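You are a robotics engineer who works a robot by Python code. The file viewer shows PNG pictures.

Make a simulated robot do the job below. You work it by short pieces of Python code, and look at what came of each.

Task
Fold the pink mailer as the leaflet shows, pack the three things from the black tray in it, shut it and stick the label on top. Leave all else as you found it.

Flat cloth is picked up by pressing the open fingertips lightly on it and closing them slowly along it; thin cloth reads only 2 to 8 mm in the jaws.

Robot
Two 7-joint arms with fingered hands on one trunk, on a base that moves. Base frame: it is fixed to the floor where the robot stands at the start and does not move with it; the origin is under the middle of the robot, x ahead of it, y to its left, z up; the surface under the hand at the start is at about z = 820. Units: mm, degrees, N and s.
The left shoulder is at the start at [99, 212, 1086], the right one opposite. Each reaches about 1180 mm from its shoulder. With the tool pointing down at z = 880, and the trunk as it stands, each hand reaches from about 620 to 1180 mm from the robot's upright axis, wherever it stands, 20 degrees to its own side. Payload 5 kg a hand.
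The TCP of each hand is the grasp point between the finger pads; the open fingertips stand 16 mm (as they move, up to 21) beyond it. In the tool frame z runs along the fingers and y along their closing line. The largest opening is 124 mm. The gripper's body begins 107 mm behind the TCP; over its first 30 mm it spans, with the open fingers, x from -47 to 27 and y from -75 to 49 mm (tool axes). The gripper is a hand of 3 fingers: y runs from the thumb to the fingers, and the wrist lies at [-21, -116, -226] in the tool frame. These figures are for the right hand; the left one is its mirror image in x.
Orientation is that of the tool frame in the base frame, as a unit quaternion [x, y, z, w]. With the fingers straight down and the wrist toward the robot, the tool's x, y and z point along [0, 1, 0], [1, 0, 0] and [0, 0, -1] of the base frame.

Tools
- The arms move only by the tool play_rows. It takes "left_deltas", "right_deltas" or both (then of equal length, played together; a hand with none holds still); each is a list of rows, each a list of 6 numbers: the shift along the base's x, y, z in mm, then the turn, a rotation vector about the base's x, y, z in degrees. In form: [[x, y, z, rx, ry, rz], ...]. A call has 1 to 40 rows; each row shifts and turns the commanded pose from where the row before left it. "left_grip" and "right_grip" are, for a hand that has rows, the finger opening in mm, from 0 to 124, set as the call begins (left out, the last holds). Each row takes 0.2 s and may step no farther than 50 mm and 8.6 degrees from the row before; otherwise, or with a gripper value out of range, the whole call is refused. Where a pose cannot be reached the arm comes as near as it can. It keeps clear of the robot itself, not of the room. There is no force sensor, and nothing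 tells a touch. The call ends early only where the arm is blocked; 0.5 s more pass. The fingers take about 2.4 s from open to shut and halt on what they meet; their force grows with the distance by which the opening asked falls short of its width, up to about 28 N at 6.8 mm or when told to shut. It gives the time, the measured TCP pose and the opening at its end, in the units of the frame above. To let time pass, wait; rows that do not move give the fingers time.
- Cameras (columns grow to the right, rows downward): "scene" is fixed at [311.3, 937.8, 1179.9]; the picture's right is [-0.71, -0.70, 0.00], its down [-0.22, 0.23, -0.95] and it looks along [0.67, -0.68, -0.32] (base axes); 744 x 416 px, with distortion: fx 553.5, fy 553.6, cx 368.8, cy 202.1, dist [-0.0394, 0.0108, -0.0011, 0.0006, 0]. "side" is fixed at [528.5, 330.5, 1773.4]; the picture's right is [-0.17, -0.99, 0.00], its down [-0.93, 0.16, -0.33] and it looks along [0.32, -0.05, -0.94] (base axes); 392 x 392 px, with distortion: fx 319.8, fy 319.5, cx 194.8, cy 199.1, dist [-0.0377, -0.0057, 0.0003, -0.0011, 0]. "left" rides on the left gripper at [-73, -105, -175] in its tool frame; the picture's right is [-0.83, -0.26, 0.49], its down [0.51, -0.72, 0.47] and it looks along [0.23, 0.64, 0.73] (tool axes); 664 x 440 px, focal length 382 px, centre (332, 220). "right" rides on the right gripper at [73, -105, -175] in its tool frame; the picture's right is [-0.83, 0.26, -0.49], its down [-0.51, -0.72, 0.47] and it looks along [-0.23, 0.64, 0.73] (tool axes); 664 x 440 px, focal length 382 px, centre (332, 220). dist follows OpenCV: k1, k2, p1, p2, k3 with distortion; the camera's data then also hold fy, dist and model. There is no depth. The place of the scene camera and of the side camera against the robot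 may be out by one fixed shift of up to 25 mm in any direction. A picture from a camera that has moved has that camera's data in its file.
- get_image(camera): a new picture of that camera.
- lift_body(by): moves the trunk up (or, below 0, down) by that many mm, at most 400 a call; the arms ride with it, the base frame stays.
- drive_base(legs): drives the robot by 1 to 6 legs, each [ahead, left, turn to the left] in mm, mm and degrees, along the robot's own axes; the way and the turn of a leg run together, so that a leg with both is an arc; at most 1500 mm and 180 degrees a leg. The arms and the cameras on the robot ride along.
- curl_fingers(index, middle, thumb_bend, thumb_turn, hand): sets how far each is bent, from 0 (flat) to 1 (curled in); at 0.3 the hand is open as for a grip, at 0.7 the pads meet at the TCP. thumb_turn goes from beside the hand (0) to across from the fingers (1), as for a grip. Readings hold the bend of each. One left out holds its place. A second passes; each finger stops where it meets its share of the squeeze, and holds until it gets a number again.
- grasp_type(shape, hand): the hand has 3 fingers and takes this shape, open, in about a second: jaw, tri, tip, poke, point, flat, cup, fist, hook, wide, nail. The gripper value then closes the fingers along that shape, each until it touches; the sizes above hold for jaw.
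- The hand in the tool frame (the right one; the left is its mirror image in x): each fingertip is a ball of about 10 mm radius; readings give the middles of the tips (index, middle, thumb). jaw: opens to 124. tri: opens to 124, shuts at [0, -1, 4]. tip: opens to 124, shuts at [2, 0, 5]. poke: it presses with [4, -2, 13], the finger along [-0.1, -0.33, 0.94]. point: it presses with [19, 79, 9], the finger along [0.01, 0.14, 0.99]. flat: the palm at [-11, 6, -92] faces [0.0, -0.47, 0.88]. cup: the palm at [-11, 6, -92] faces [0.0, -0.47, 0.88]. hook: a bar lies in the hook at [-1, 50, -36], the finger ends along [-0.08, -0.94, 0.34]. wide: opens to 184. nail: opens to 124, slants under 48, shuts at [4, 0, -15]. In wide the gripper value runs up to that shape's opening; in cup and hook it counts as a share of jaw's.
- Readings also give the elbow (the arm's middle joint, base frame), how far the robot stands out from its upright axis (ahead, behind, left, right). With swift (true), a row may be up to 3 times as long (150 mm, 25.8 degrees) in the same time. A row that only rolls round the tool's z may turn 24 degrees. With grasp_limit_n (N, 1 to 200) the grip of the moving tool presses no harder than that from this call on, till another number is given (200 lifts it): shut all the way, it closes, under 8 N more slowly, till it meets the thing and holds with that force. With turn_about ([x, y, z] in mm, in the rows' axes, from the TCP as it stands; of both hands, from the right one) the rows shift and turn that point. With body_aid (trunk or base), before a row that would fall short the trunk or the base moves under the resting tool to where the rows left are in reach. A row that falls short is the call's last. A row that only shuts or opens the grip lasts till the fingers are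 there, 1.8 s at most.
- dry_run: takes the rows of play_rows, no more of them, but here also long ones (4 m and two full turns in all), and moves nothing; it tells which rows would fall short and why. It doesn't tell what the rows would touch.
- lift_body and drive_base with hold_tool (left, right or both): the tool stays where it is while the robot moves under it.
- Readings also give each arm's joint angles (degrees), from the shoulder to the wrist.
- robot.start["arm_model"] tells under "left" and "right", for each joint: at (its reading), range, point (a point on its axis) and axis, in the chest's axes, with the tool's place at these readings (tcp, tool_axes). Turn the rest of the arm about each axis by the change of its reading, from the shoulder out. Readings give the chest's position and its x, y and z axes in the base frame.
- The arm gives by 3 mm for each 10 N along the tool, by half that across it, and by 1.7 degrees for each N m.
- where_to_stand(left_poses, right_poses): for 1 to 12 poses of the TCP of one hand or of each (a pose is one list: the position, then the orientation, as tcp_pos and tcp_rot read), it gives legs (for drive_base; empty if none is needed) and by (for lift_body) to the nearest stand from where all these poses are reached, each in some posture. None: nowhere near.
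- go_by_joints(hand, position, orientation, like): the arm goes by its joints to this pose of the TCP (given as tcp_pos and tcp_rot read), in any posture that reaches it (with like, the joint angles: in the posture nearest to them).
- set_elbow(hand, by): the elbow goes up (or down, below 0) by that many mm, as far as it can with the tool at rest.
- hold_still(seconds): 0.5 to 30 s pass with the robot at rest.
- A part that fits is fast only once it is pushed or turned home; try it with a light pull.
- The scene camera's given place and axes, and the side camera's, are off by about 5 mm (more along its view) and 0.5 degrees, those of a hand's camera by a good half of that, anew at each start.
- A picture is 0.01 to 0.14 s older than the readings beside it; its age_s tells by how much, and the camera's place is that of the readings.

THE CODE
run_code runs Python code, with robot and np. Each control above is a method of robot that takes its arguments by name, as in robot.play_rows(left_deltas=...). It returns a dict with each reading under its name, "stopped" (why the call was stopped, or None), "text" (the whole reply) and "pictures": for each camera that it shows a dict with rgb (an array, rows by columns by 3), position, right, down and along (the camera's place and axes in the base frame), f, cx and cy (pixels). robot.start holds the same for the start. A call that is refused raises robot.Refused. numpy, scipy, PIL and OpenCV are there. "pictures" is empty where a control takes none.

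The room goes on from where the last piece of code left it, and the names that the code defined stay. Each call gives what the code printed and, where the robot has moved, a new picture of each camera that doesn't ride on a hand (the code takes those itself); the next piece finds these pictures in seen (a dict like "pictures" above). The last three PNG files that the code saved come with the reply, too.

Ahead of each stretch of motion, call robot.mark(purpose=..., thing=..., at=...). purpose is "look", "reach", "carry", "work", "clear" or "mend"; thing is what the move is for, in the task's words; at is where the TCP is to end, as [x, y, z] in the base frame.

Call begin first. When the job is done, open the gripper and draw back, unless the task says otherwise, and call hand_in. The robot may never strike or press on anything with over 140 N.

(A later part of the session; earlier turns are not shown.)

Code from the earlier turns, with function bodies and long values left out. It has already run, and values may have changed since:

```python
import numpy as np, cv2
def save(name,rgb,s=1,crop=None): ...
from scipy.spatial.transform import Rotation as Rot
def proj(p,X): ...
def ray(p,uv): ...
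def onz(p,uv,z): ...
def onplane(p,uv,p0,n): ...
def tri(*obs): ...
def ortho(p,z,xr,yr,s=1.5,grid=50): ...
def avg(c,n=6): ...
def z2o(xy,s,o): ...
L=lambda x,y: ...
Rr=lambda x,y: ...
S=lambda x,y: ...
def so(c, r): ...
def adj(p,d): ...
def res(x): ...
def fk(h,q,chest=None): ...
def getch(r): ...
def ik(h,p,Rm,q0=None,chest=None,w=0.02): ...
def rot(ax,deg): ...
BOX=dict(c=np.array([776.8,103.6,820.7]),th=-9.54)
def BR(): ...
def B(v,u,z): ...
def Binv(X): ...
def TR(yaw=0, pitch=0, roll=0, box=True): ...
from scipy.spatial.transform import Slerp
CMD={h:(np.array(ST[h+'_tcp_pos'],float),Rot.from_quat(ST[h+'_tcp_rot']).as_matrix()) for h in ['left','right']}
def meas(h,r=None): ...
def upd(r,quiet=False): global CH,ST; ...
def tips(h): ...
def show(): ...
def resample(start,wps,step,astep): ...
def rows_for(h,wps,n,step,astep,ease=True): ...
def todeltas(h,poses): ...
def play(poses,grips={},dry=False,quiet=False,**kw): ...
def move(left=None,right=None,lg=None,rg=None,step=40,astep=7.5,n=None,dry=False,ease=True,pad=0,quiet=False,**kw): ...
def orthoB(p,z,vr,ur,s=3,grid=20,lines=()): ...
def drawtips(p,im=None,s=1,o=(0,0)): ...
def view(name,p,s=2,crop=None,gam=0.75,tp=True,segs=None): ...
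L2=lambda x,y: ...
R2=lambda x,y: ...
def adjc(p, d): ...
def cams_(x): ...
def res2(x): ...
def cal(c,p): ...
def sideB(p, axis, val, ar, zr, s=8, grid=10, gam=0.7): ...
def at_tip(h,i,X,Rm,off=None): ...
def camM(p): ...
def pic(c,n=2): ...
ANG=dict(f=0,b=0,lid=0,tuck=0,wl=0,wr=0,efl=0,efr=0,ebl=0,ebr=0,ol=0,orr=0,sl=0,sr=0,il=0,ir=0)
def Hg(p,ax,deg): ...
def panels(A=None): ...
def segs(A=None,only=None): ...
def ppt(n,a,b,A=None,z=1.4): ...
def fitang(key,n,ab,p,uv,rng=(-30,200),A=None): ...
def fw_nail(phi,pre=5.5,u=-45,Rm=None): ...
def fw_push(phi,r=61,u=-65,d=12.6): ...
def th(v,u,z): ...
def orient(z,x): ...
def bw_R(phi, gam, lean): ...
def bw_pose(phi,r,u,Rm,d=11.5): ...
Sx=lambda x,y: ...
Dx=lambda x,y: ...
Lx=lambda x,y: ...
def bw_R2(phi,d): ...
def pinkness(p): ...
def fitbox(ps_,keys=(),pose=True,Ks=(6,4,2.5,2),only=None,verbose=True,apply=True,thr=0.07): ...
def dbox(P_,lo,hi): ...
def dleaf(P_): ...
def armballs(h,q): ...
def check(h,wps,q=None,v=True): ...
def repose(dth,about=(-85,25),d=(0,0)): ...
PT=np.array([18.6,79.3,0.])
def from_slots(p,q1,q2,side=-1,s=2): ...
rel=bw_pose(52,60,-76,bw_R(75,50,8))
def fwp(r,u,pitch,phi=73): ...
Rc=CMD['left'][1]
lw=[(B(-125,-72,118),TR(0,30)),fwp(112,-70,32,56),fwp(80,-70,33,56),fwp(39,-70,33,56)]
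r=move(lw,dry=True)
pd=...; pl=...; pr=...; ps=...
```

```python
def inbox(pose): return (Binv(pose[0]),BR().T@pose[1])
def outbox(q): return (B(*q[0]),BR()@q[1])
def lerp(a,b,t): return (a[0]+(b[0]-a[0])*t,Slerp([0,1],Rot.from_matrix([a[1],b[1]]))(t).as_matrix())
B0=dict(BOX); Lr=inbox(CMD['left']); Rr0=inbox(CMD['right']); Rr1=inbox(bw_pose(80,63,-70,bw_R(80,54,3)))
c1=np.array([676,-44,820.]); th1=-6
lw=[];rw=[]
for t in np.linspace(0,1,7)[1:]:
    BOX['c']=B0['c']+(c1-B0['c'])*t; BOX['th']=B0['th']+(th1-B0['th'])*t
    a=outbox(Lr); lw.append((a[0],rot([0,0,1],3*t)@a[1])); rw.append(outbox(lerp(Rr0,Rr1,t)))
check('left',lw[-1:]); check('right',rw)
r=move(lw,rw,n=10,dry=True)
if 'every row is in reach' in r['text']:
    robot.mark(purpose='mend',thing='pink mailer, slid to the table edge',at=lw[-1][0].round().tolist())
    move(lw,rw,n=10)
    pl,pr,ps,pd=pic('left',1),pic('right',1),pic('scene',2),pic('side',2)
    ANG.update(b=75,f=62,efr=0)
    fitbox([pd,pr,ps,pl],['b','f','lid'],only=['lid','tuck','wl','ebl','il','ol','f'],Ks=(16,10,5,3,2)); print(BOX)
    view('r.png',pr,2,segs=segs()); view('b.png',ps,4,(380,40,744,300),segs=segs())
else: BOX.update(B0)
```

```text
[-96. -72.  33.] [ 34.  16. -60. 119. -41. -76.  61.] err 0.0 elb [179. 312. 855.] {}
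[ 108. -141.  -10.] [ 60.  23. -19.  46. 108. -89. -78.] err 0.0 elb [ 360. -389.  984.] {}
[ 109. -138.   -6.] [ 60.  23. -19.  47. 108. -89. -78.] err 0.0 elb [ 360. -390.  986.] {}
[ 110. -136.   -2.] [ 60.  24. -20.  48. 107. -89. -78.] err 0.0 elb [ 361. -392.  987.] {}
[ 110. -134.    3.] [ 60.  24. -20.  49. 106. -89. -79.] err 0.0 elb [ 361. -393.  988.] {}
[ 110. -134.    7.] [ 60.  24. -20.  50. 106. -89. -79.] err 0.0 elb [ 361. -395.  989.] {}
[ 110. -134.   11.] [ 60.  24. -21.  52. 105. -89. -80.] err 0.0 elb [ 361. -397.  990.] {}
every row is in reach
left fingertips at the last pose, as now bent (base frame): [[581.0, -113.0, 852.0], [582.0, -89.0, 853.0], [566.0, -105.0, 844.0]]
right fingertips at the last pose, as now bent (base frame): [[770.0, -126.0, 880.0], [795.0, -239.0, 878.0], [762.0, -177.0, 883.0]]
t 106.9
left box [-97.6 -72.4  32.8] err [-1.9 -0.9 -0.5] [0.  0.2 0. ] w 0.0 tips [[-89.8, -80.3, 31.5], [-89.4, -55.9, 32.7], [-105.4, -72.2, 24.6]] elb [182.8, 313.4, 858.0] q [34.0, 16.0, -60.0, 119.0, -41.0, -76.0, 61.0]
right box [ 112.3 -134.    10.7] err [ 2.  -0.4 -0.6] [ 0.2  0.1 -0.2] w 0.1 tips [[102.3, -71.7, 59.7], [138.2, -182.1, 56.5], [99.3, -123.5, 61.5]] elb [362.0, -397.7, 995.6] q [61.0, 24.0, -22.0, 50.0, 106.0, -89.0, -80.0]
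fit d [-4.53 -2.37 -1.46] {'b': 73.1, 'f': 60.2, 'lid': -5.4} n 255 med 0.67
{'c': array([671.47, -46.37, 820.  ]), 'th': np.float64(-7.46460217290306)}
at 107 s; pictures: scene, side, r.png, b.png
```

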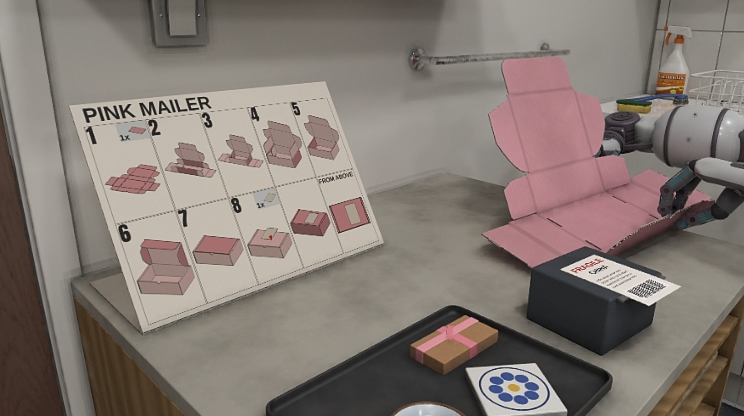

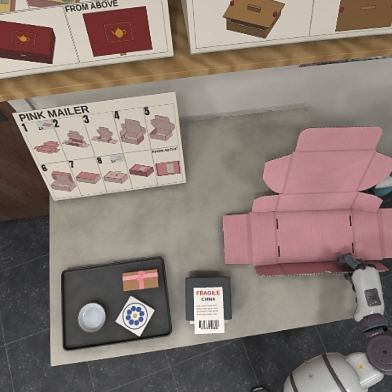

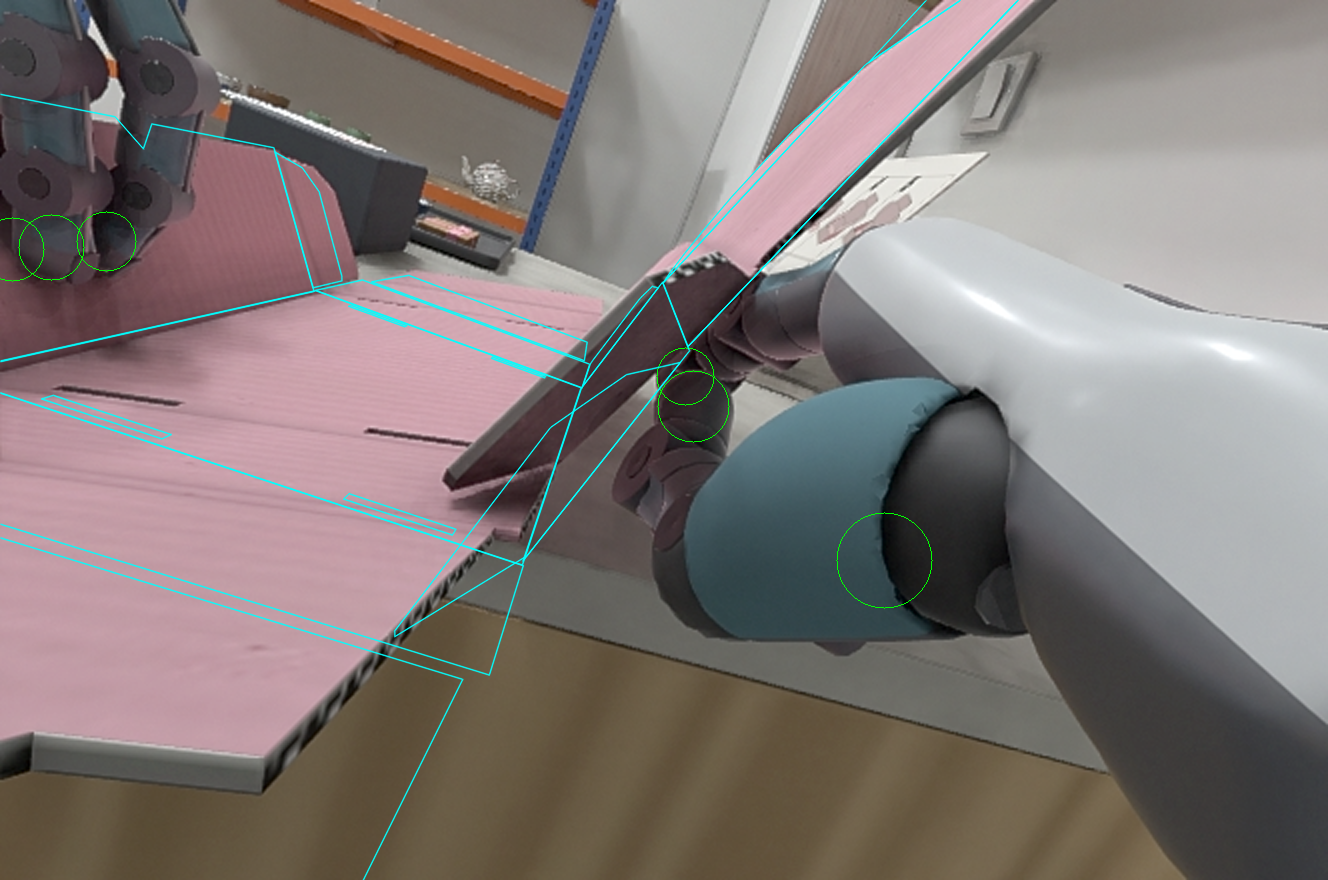

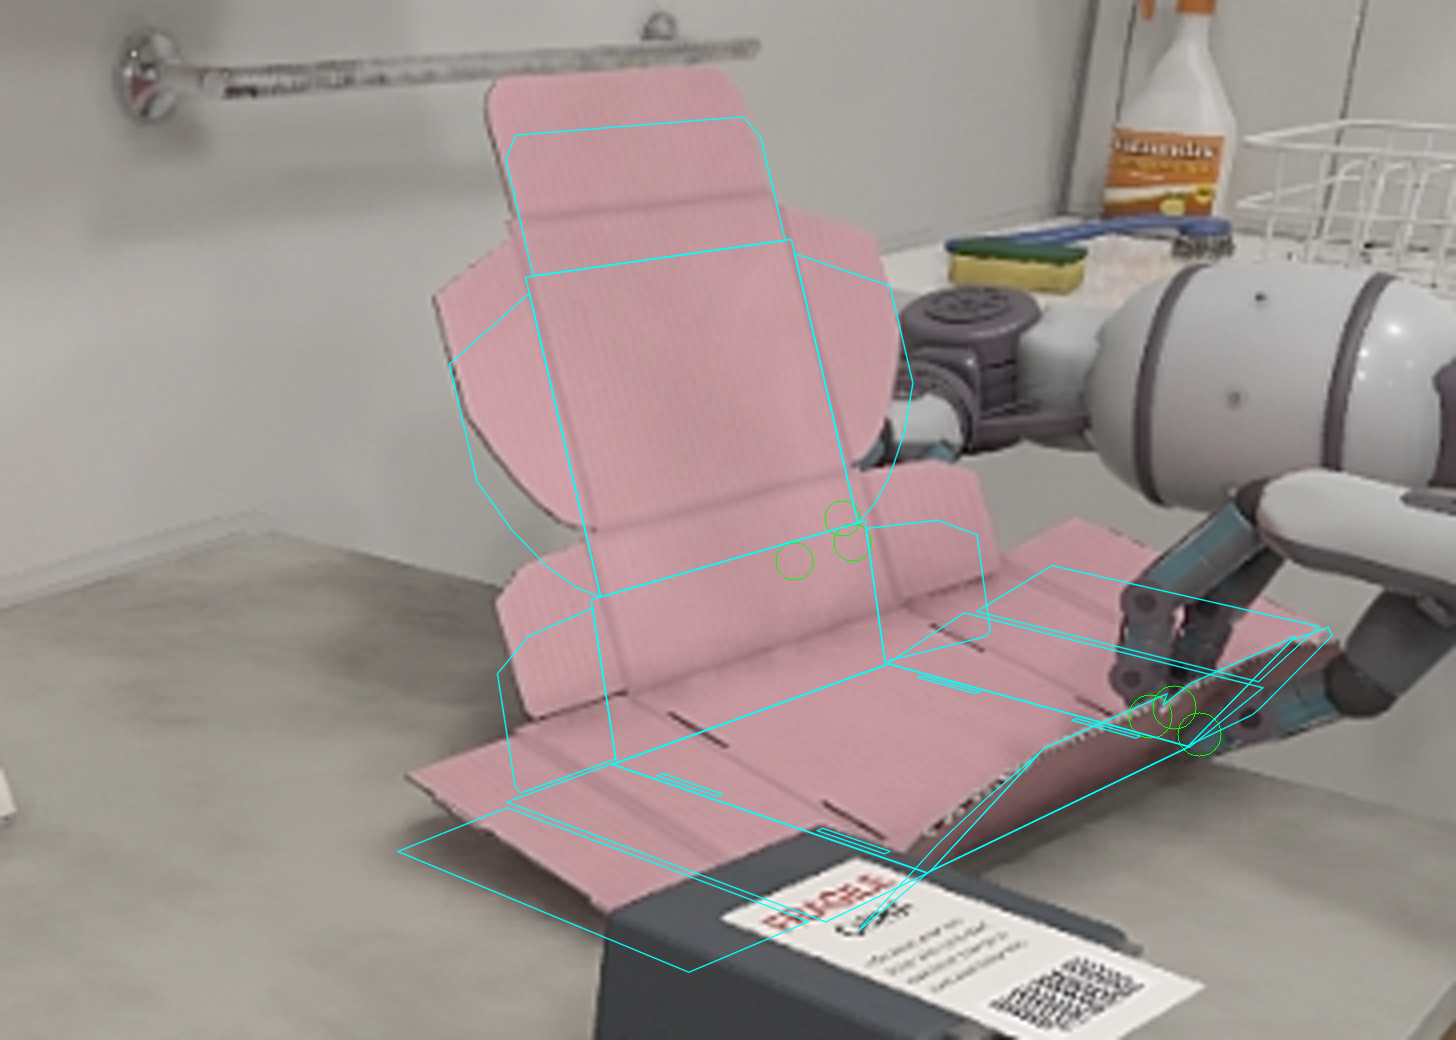

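```python
_pan0=panels; ANG['t']=0
def panels(A=None):
    A={**ANG,**(A or {})}; out=_pan0(A)
    if A['t']:
        T=Hg((-78,0),[0,-1,0],A['t'])
        for n in out:
            if n not in ('f','efl','efr'): out[n]=(T@out[n][0],out[n][1]@T[:3,:3].T+T[:3,3])
    return out
ANG.update(t=11,b=56,lid=2,f=60)
fitbox([pd,pr,ps,pl],['b','f','lid','t','orr'],only=['lid','tuck','wl','ebl','il','ol','f','ir'],Ks=(14,8,5,3,2)); print(BOX); show()
view('r.png',pr,2,segs=segs()); view('l.png',pl,2,segs=segs())
T=panels()['b'][0]; print([ (np.linalg.inv(T)@np.r_[Binv(t),1])[:3].round(1) for t in tips('right')])
```

```text
fit d [ 0.39  1.15 -0.19] {'b': 50.8, 'f': 60.1, 'lid': 1.5, 't': 12.8, 'orr': 10.6} n 523 med 0.65
{'c': array([671.86, -45.22, 820.  ]), 'th': np.float64(-7.657823584697932)}
t 106.9
left box [-91.5 -73.4  32.8] err [-1.8 -0.9 -0.5] [0.  0.2 0. ] w 0.0 tips [[-83.5, -81.1, 31.5], [-83.8, -56.7, 32.7], [-99.3, -73.5, 24.6]] elb [182.8, 313.4, 858.0] q [34.0, 16.0, -60.0, 119.0, -41.0, -76.0, 61.0]
right box [ 120.1 -128.9   10.7] err [ 2.  -0.4 -0.6] [ 0.2  0.1 -0.2] w 0.1 tips [[108.2, -66.9, 59.7], [147.3, -176.3, 56.5], [106.7, -118.8, 61.5]] elb [362.0, -397.7, 995.6] q [61.0, 24.0, -22.0, 50.0, 106.0, -89.0, -80.0]
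[array([114.7, -66.9, -18.7]), array([ 129.2, -176.3,  -55.1]), array([ 115.6, -118.8,  -16.5])]
at 107 s; pictures: r.png, l.png
```

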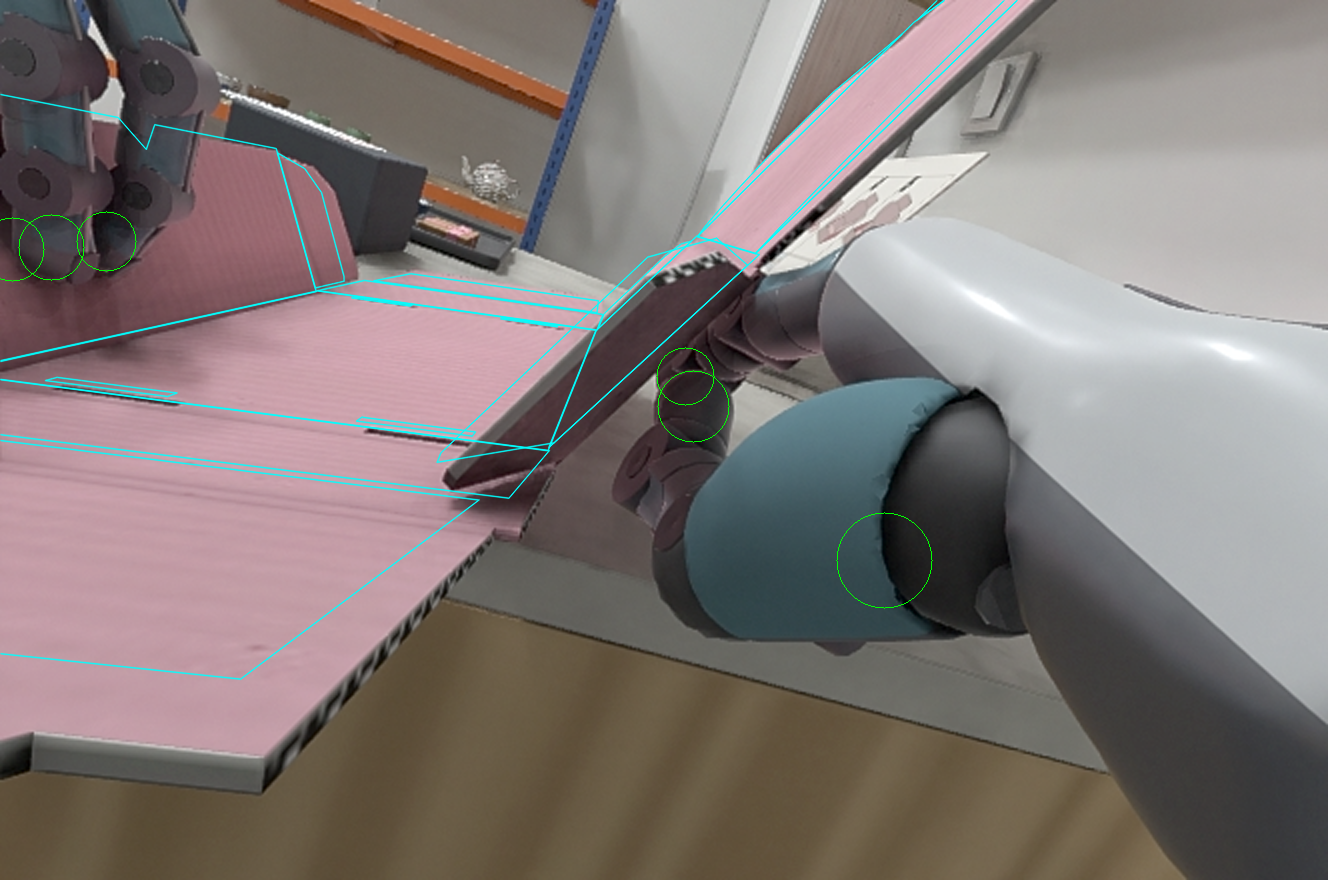

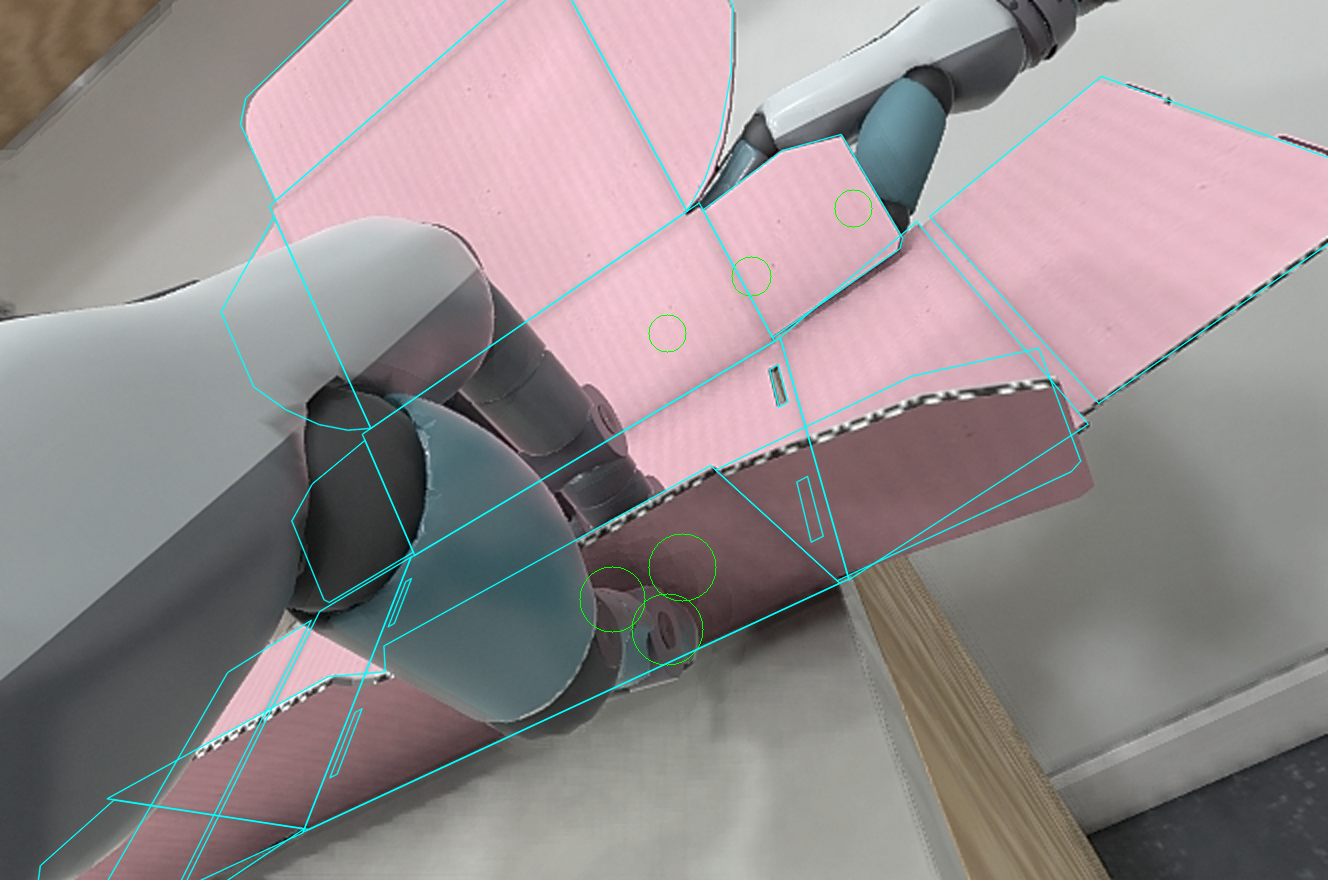

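```python
robot.mark(purpose='work',thing='lid and back wall of the pink mailer',at=bw_pose(138,52,-72,bw_R(112,55,20))[0].round().tolist())
def rp(v,u,z,Rm): return at_tip('right',0,(v-2,u,z),Rm,off=PT)
w=[rp(113,-72,82,bw_R(66,46,11)),rp(97,-72,72,bw_R(80,50,12)),rp(82,-72,59,bw_R(94,52,13)),rp(72,-72,55,bw_R(101,53,14))]
check('right',w); r=move(None,w,step=11,astep=6,dry=True)
if 'every row is in reach' in r['text']:
    move(None,w,step=11,astep=6)
    pl,pr,ps,pd=pic('left',1),pic('right',1),pic('scene',2),pic('side',2)
    ANG.update(t=2,b=95,lid=2,f=68,orr=0)
    fitbox([pd,pr,ps,pl],['b','f','lid','t'],only=['lid','tuck','wl','ebl','il','ol','f'],Ks=(18,12,8,5,3,2)); print(BOX); show()
    view('r.png',pr,2,segs=segs()); view('b.png',ps,4,(380,40,744,300),segs=segs())
```

```text
[ 104. -127.   22.] [ 66.  20. -20.  34. 113. -99. -72.] err 0.0 elb [ 396. -365. 1014.] {}
[ 104. -130.   16.] [ 63.  23. -21.  44. 109. -96. -79.] err 0.0 elb [ 376. -384. 1001.] {}
[ 102. -132.    8.] [ 59.  25. -20.  53. 107. -91. -87.] err 0.0 elb [ 350. -400.  984.] {}
[  98. -133.    8.] [ 56.  26. -20.  59. 105. -89. -90.] err 0.0 elb [ 334. -410.  976.] {}
every row is in reach
right fingertips at the last pose, as now bent (base frame): [[733.0, -127.0, 874.0], [767.0, -239.0, 879.0], [730.0, -179.0, 876.0]]
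t 109.6
left box [-91.2 -73.4  32.5] err [-1.5 -0.9 -0.8] [-0.   0.2 -0.1] w 0.0 tips [[-83.2, -81.0, 31.2], [-83.5, -56.7, 32.4], [-99.0, -73.4, 24.3]] elb [182.8, 313.4, 858.0] q [34.0, 16.0, -60.0, 119.0, -41.0, -76.0, 61.0]
right box [  99.6 -132.5    6.9] err [ 2.1  0.1 -1.2] [-0.1  0.3 -0.2] w 119.1 tips [[71.8, -73.3, 52.5], [120.7, -178.5, 57.2], [75.2, -124.7, 53.9]] elb [334.8, -413.0, 978.9] q [57.0, 26.0, -21.0, 58.0, 106.0, -88.0, -90.0]
fit d [-0.57 -3.28 -0.19] {'b': 80.2, 'f': 58.7, 'lid': 28.0, 't': -3.2} n 208 med 0.77
{'c': array([671.29, -48.5 , 820.  ]), 'th': np.float64(-7.842901480777987)}
t 109.6
left box [-90.8 -70.4  32.5] err [-1.5 -0.9 -0.8] [-0.   0.2 -0.1] w 0.0 tips [[-82.8, -78.0, 31.2], [-83.2, -53.6, 32.4], [-98.6, -70.4, 24.3]] elb [182.8, 313.4, 858.0] q [34.0, 16.0, -60.0, 119.0, -41.0, -76.0, 61.0]
right box [ 100.1 -128.8    6.9] err [ 2.1  0.1 -1.2] [-0.1  0.3 -0.2] w 119.1 tips [[72.1, -69.7, 52.5], [121.4, -174.7, 57.2], [75.7, -121.1, 53.9]] elb [334.8, -413.0, 978.9] q [57.0, 26.0, -21.0, 58.0, 106.0, -88.0, -90.0]
at 110 s; pictures: scene, side, r.png, b.png
```

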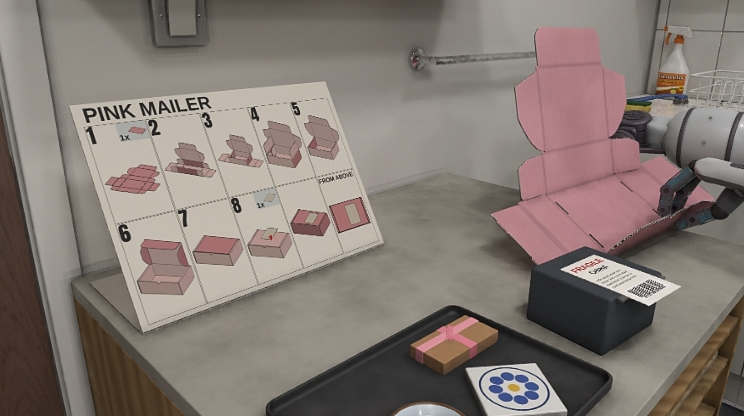

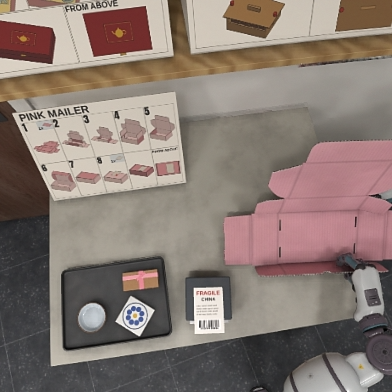

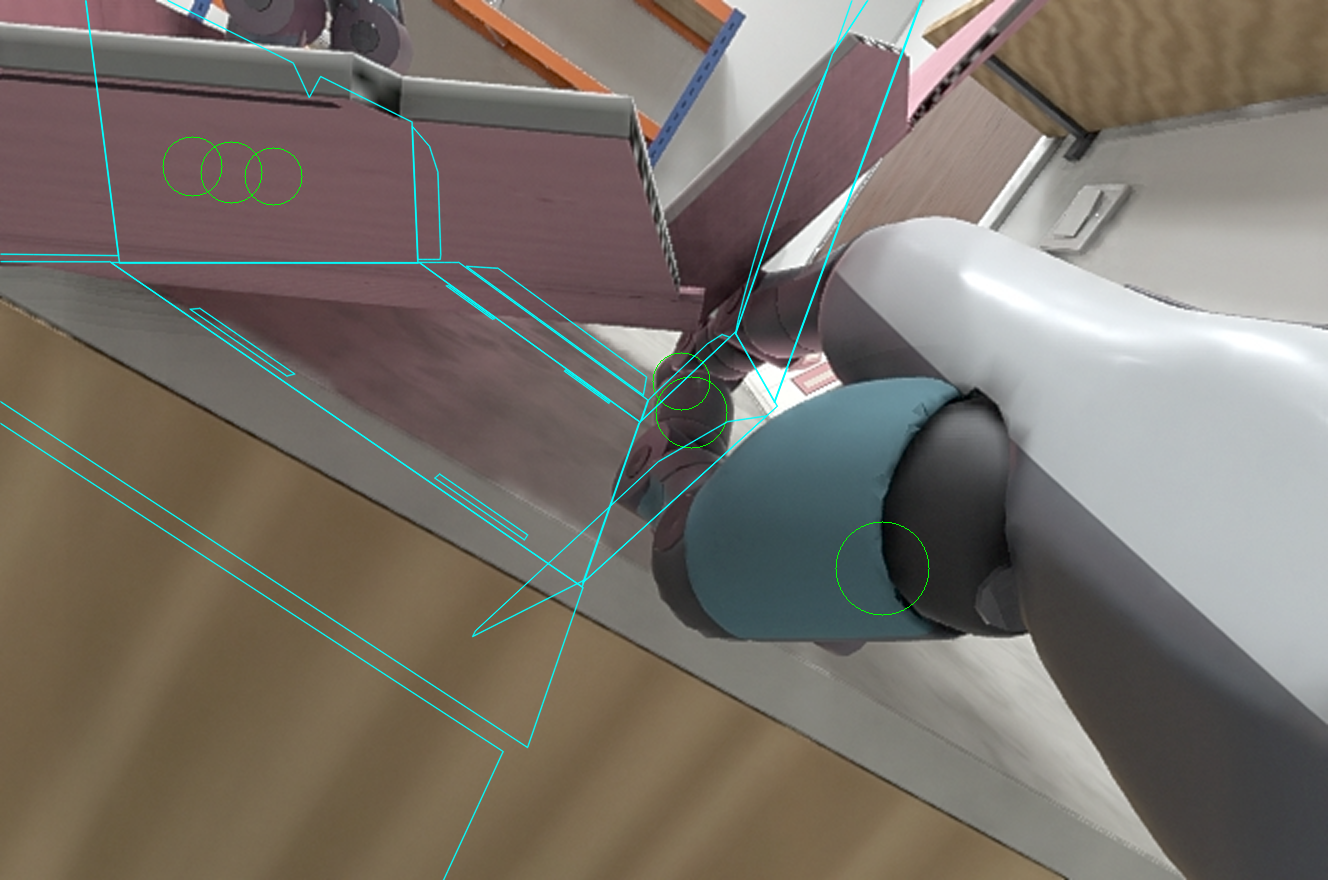

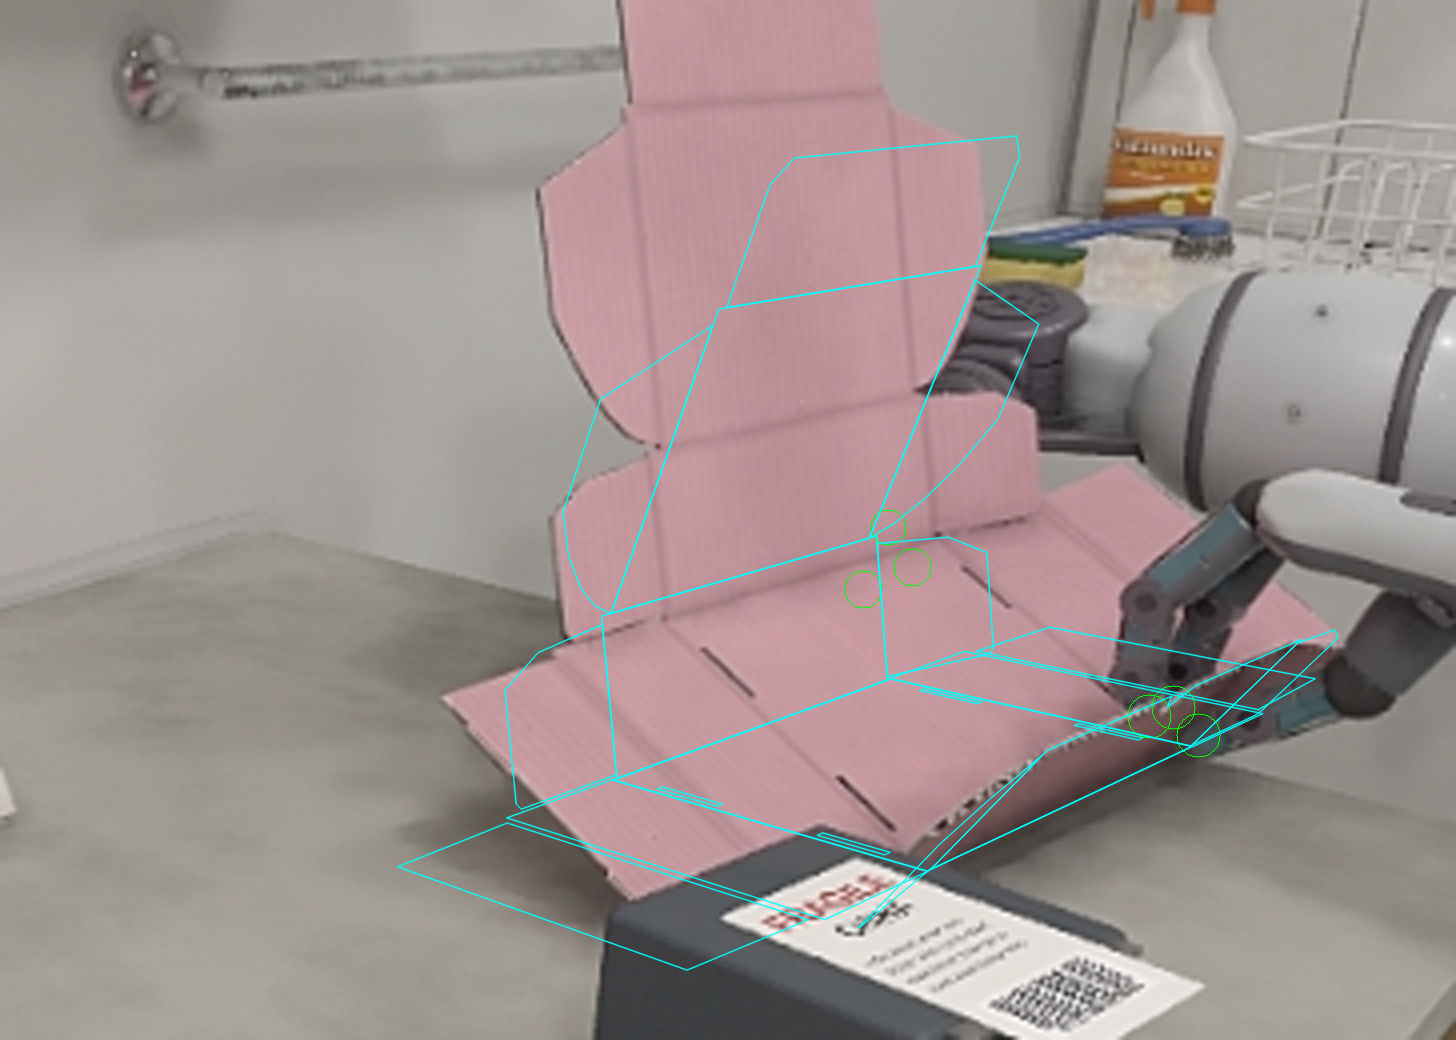

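```python
BOX.update(c=np.array([671.8,-45.2,820.]),th=-7.6)
robot.mark(purpose='mend',thing='floor of the pink mailer, held down',at=B(-64,-72,14).round().tolist())
w=[rp(100,-74,52,bw_R(82,50,8)),rp(122,-76,48,bw_R(64,44,5)),rp(140,-78,44,bw_R(48,36,2))]
check('right',w); r=move(None,w,step=14,astep=7,dry=True)
lw=[(B(-80,-72,34),TR(0,20)),(B(-68,-72,30),TR(0,6)),(B(-64,-72,24),TR(0,0))]
check('left',lw); r2=move(lw,dry=True)
if 'every row is in reach' in r['text']:
    move(None,w,step=14,astep=7)
    pl,pr,ps,pd=pic('left',1),pic('right',1),pic('scene',2),pic('side',2)
    ANG.update(t=3,b=42,lid=2,f=59,orr=10,efr=-10)
    fitbox([pd,pr,ps,pl],['b','f','t'],only=['lid','tuck','wl','ebl','il','ol','f'],Ks=(18,12,8,5,3,2)); print(BOX); show()
    view('r.png',pr,2,segs=segs()); view('b.png',ps,4,(380,40,744,300),segs=segs())
```

```text
[ 109. -133.   -3.] [ 61.  23. -20.  46. 109. -92. -84.] err 0.0 elb [ 364. -390.  991.] {}
[ 111. -130.  -12.] [ 64.  20. -19.  32. 112. -95. -77.] err 0.0 elb [ 391. -364. 1005.] {}
[ 109. -124.  -16.] [ 62.  19. -16.  30. 117. -93. -66.] err 0.0 elb [ 379. -357.  989.] {}
every row is in reach
right fingertips at the last pose, as now bent (base frame): [[799.0, -142.0, 863.0], [791.0, -249.0, 817.0], [781.0, -190.0, 855.0]]
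[-80. -72.  34.] [ 39.  16. -56. 120. -20. -80.  52.] err 0.0 elb [220. 312. 870.] {}
[-68. -72.  30.] [ 43.  12. -51. 115.  -5. -90.  46.] err 0.0 elb [257. 281. 881.] {}
[-64. -72.  24.] [ 45.  10. -49. 112.   0. -93.  44.] err 0.0 elb [270. 268. 885.] {}
every row is in reach
left fingertips at the last pose, as now bent (base frame): [[603.0, -116.0, 839.0], [609.0, -93.0, 839.0], [588.0, -105.0, 841.0]]
t 111.8
left box [-89.6 -71.3  34.1] err [0.1 1.2 0.8] [-0.1 -0.   0. ] w 0.0 tips [[-81.3, -80.8, 33.1], [-81.8, -54.5, 34.1], [-97.7, -72.3, 26.2]] elb [178.8, 311.7, 854.5] q [34.0, 16.0, -60.0, 119.0, -41.0, -76.0, 62.0]
right box [ 111.4 -125.2  -16.8] err [ 2.8 -1.1 -0.4] [0.1 0.3 0.1] w 0.0 tips [[140.3, -79.7, 43.2], [145.7, -186.3, -3.7], [127.5, -129.6, 34.1]] elb [386.0, -352.7, 990.7] q [63.0, 18.0, -15.0, 28.0, 116.0, -93.0, -66.0]
fit d [ 1.56  1.62 -0.16] {'b': 38.2, 'f': 59.0, 't': 2.5} n 488 med 0.75
{'c': array([673.36, -43.58, 820.  ]), 'th': np.float64(-7.758227827155886)}
t 111.8
left box [-90.7 -73.3  34.1] err [0.1 1.2 0.8] [-0.1 -0.   0. ] w 0.0 tips [[-82.4, -82.9, 33.1], [-83.0, -56.6, 34.1], [-98.9, -74.4, 26.2]] elb [178.8, 311.7, 854.5] q [34.0, 16.0, -60.0, 119.0, -41.0, -76.0, 62.0]
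right box [ 110.4 -126.7  -16.8] err [ 2.8 -1.1 -0.4] [0.1 0.3 0.1] w 0.0 tips [[139.2, -81.1, 43.2], [144.8, -187.8, -3.7], [126.5, -131.1, 34.1]] elb [386.0, -352.7, 990.7] q [63.0, 18.0, -15.0, 28.0, 116.0, -93.0, -66.0]
at 112 s; pictures: scene, side, r.png, b.png
```

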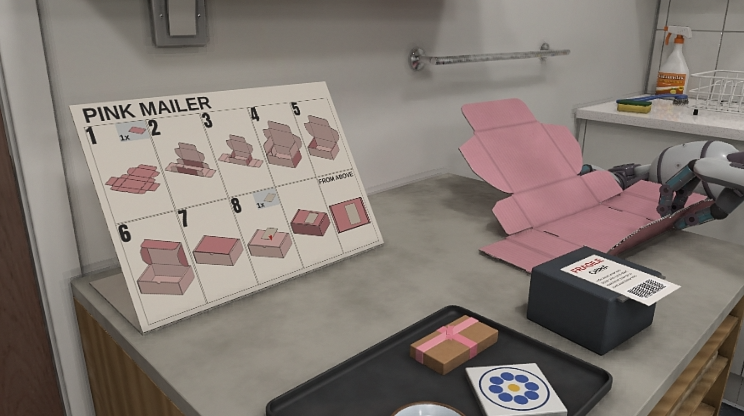

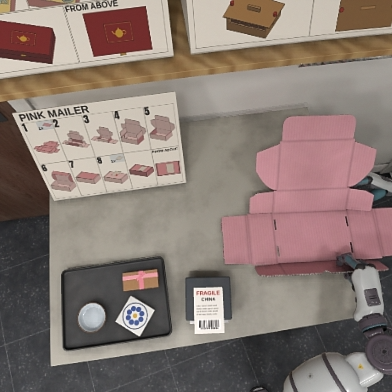

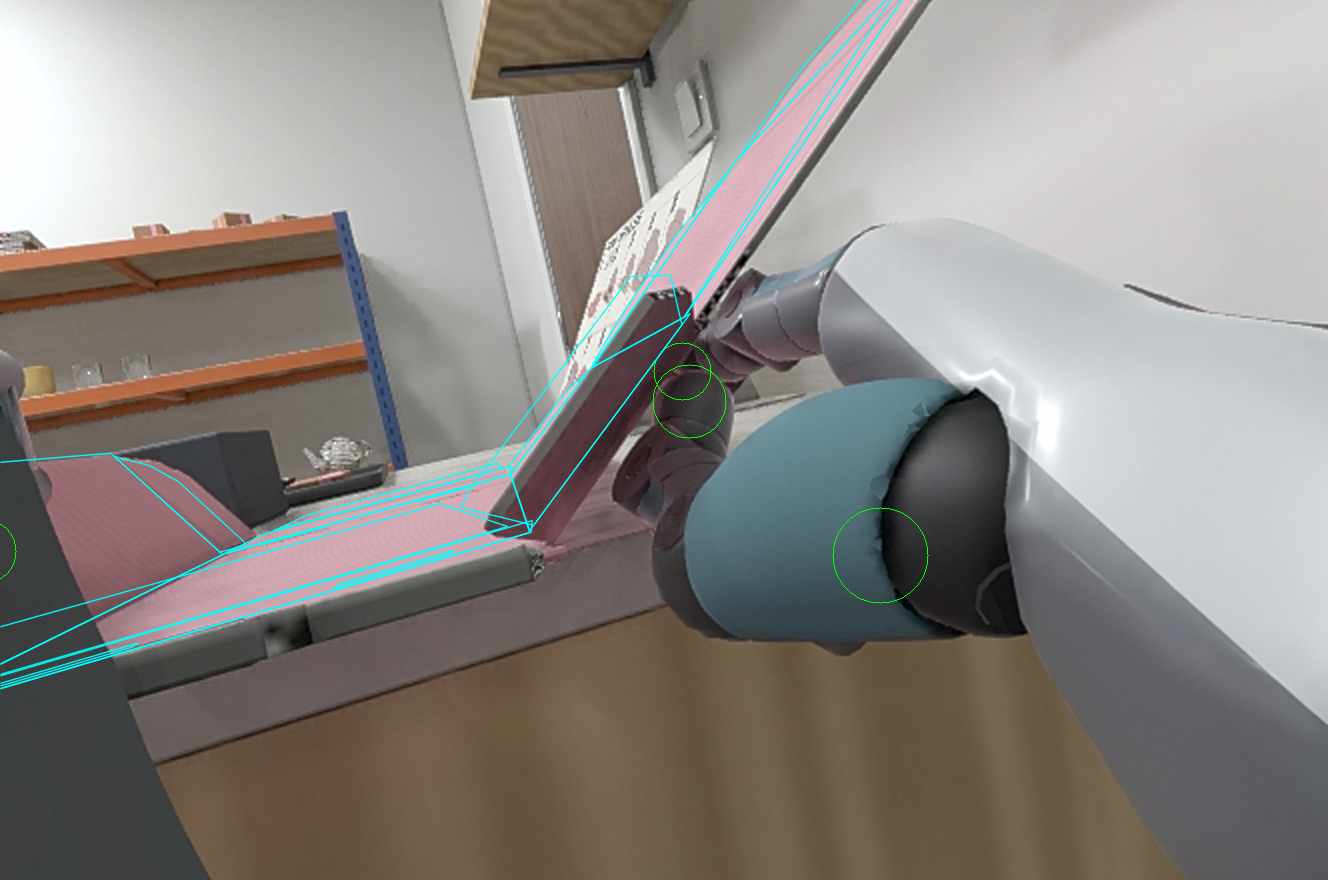

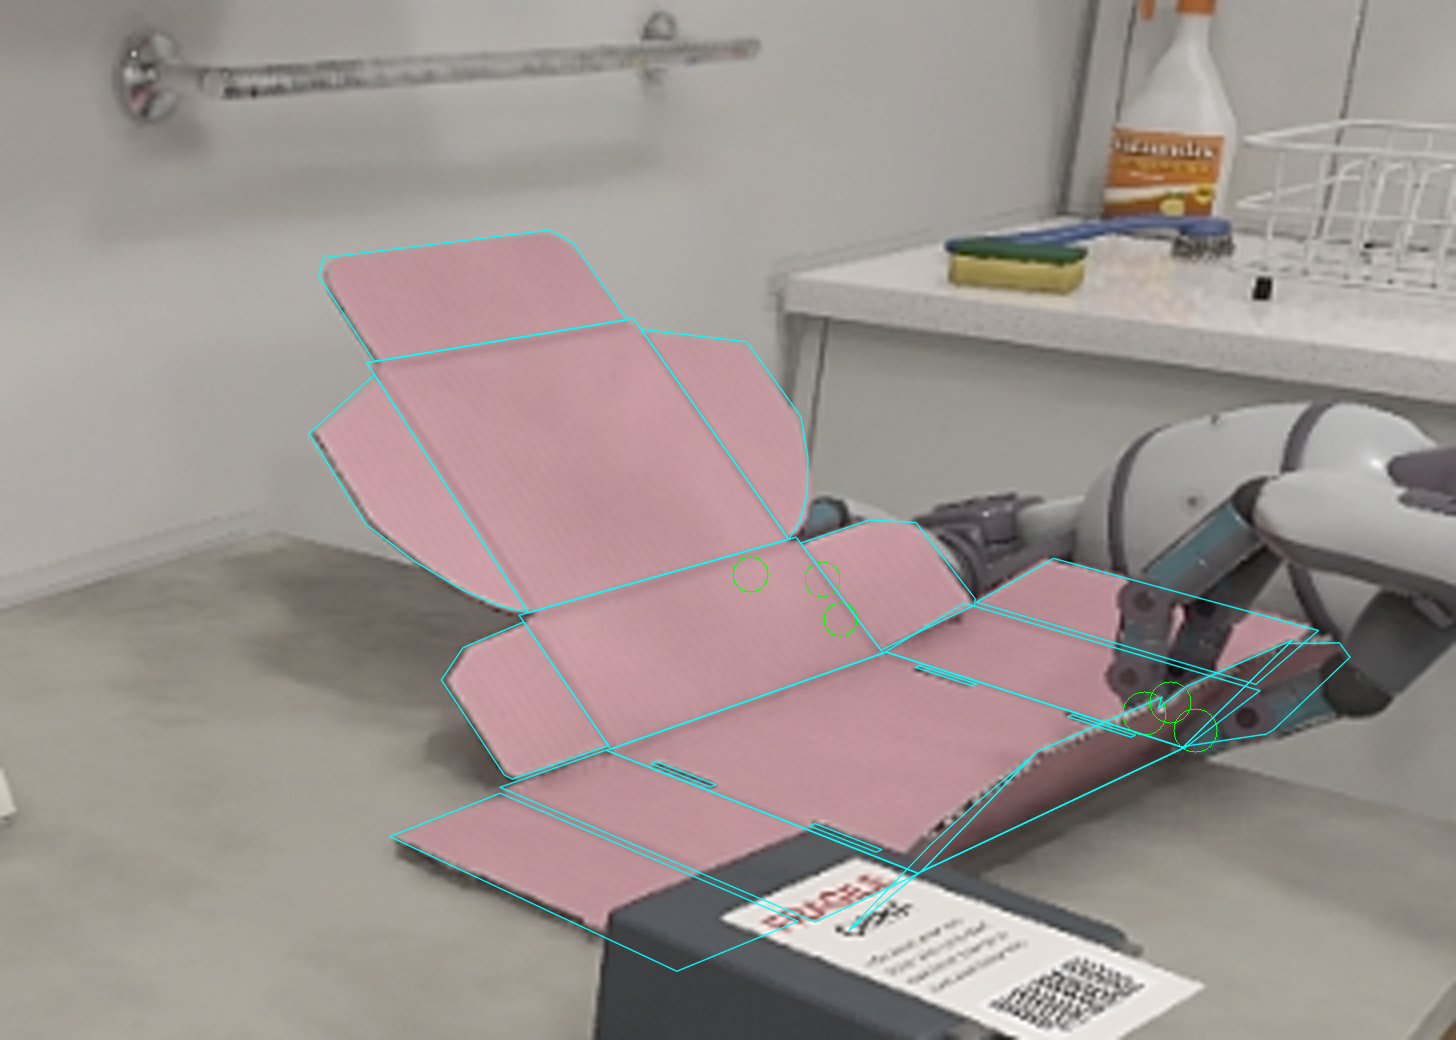

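```python
show()
print(BOX, ANG)
import inspect
PP={c:pic(c,2) for c in ['scene','side','left','right']}
view('a.png',PP['scene'],2,segs=segs(ANG))
view('b.png',PP['side'],3,segs=segs(ANG))
view('c.png',PP['left'],1.5,segs=segs(ANG))
```

```text
t 111.8
left box [-90.7 -73.3  34.1] err [0.1 1.2 0.8] [-0.1 -0.   0. ] w 0.0 tips [[-82.4, -82.9, 33.1], [-83.0, -56.6, 34.1], [-98.9, -74.4, 26.2]] elb [178.8, 311.7, 854.5] q [34.0, 16.0, -60.0, 119.0, -41.0, -76.0, 62.0]
right box [ 110.4 -126.7  -16.8] err [ 2.8 -1.1 -0.4] [0.1 0.3 0.1] w 0.0 tips [[139.2, -81.1, 43.2], [144.8, -187.8, -3.7], [126.5, -131.1, 34.1]] elb [386.0, -352.7, 990.7] q [63.0, 18.0, -15.0, 28.0, 116.0, -93.0, -66.0]
{'c': array([673.36, -43.58, 820.  ]), 'th': np.float64(-7.758227827155886)} {'f': np.float64(59.02667924923759), 'b': np.float64(38.18581544580052), 'lid': 2, 'tuck': 0, 'wl': 0, 'wr': 9, 'efl': -8, 'efr': -10, 'ebl': 0, 'ebr': np.float64(17.708243467141603), 'ol': 0, 'orr': 10, 'sl': 0, 'sr': 0, 'il': 0, 'ir': 0, 't': np.float64(2.517020938008872)}
at 112 s; pictures: a.png, b.png, c.png
```

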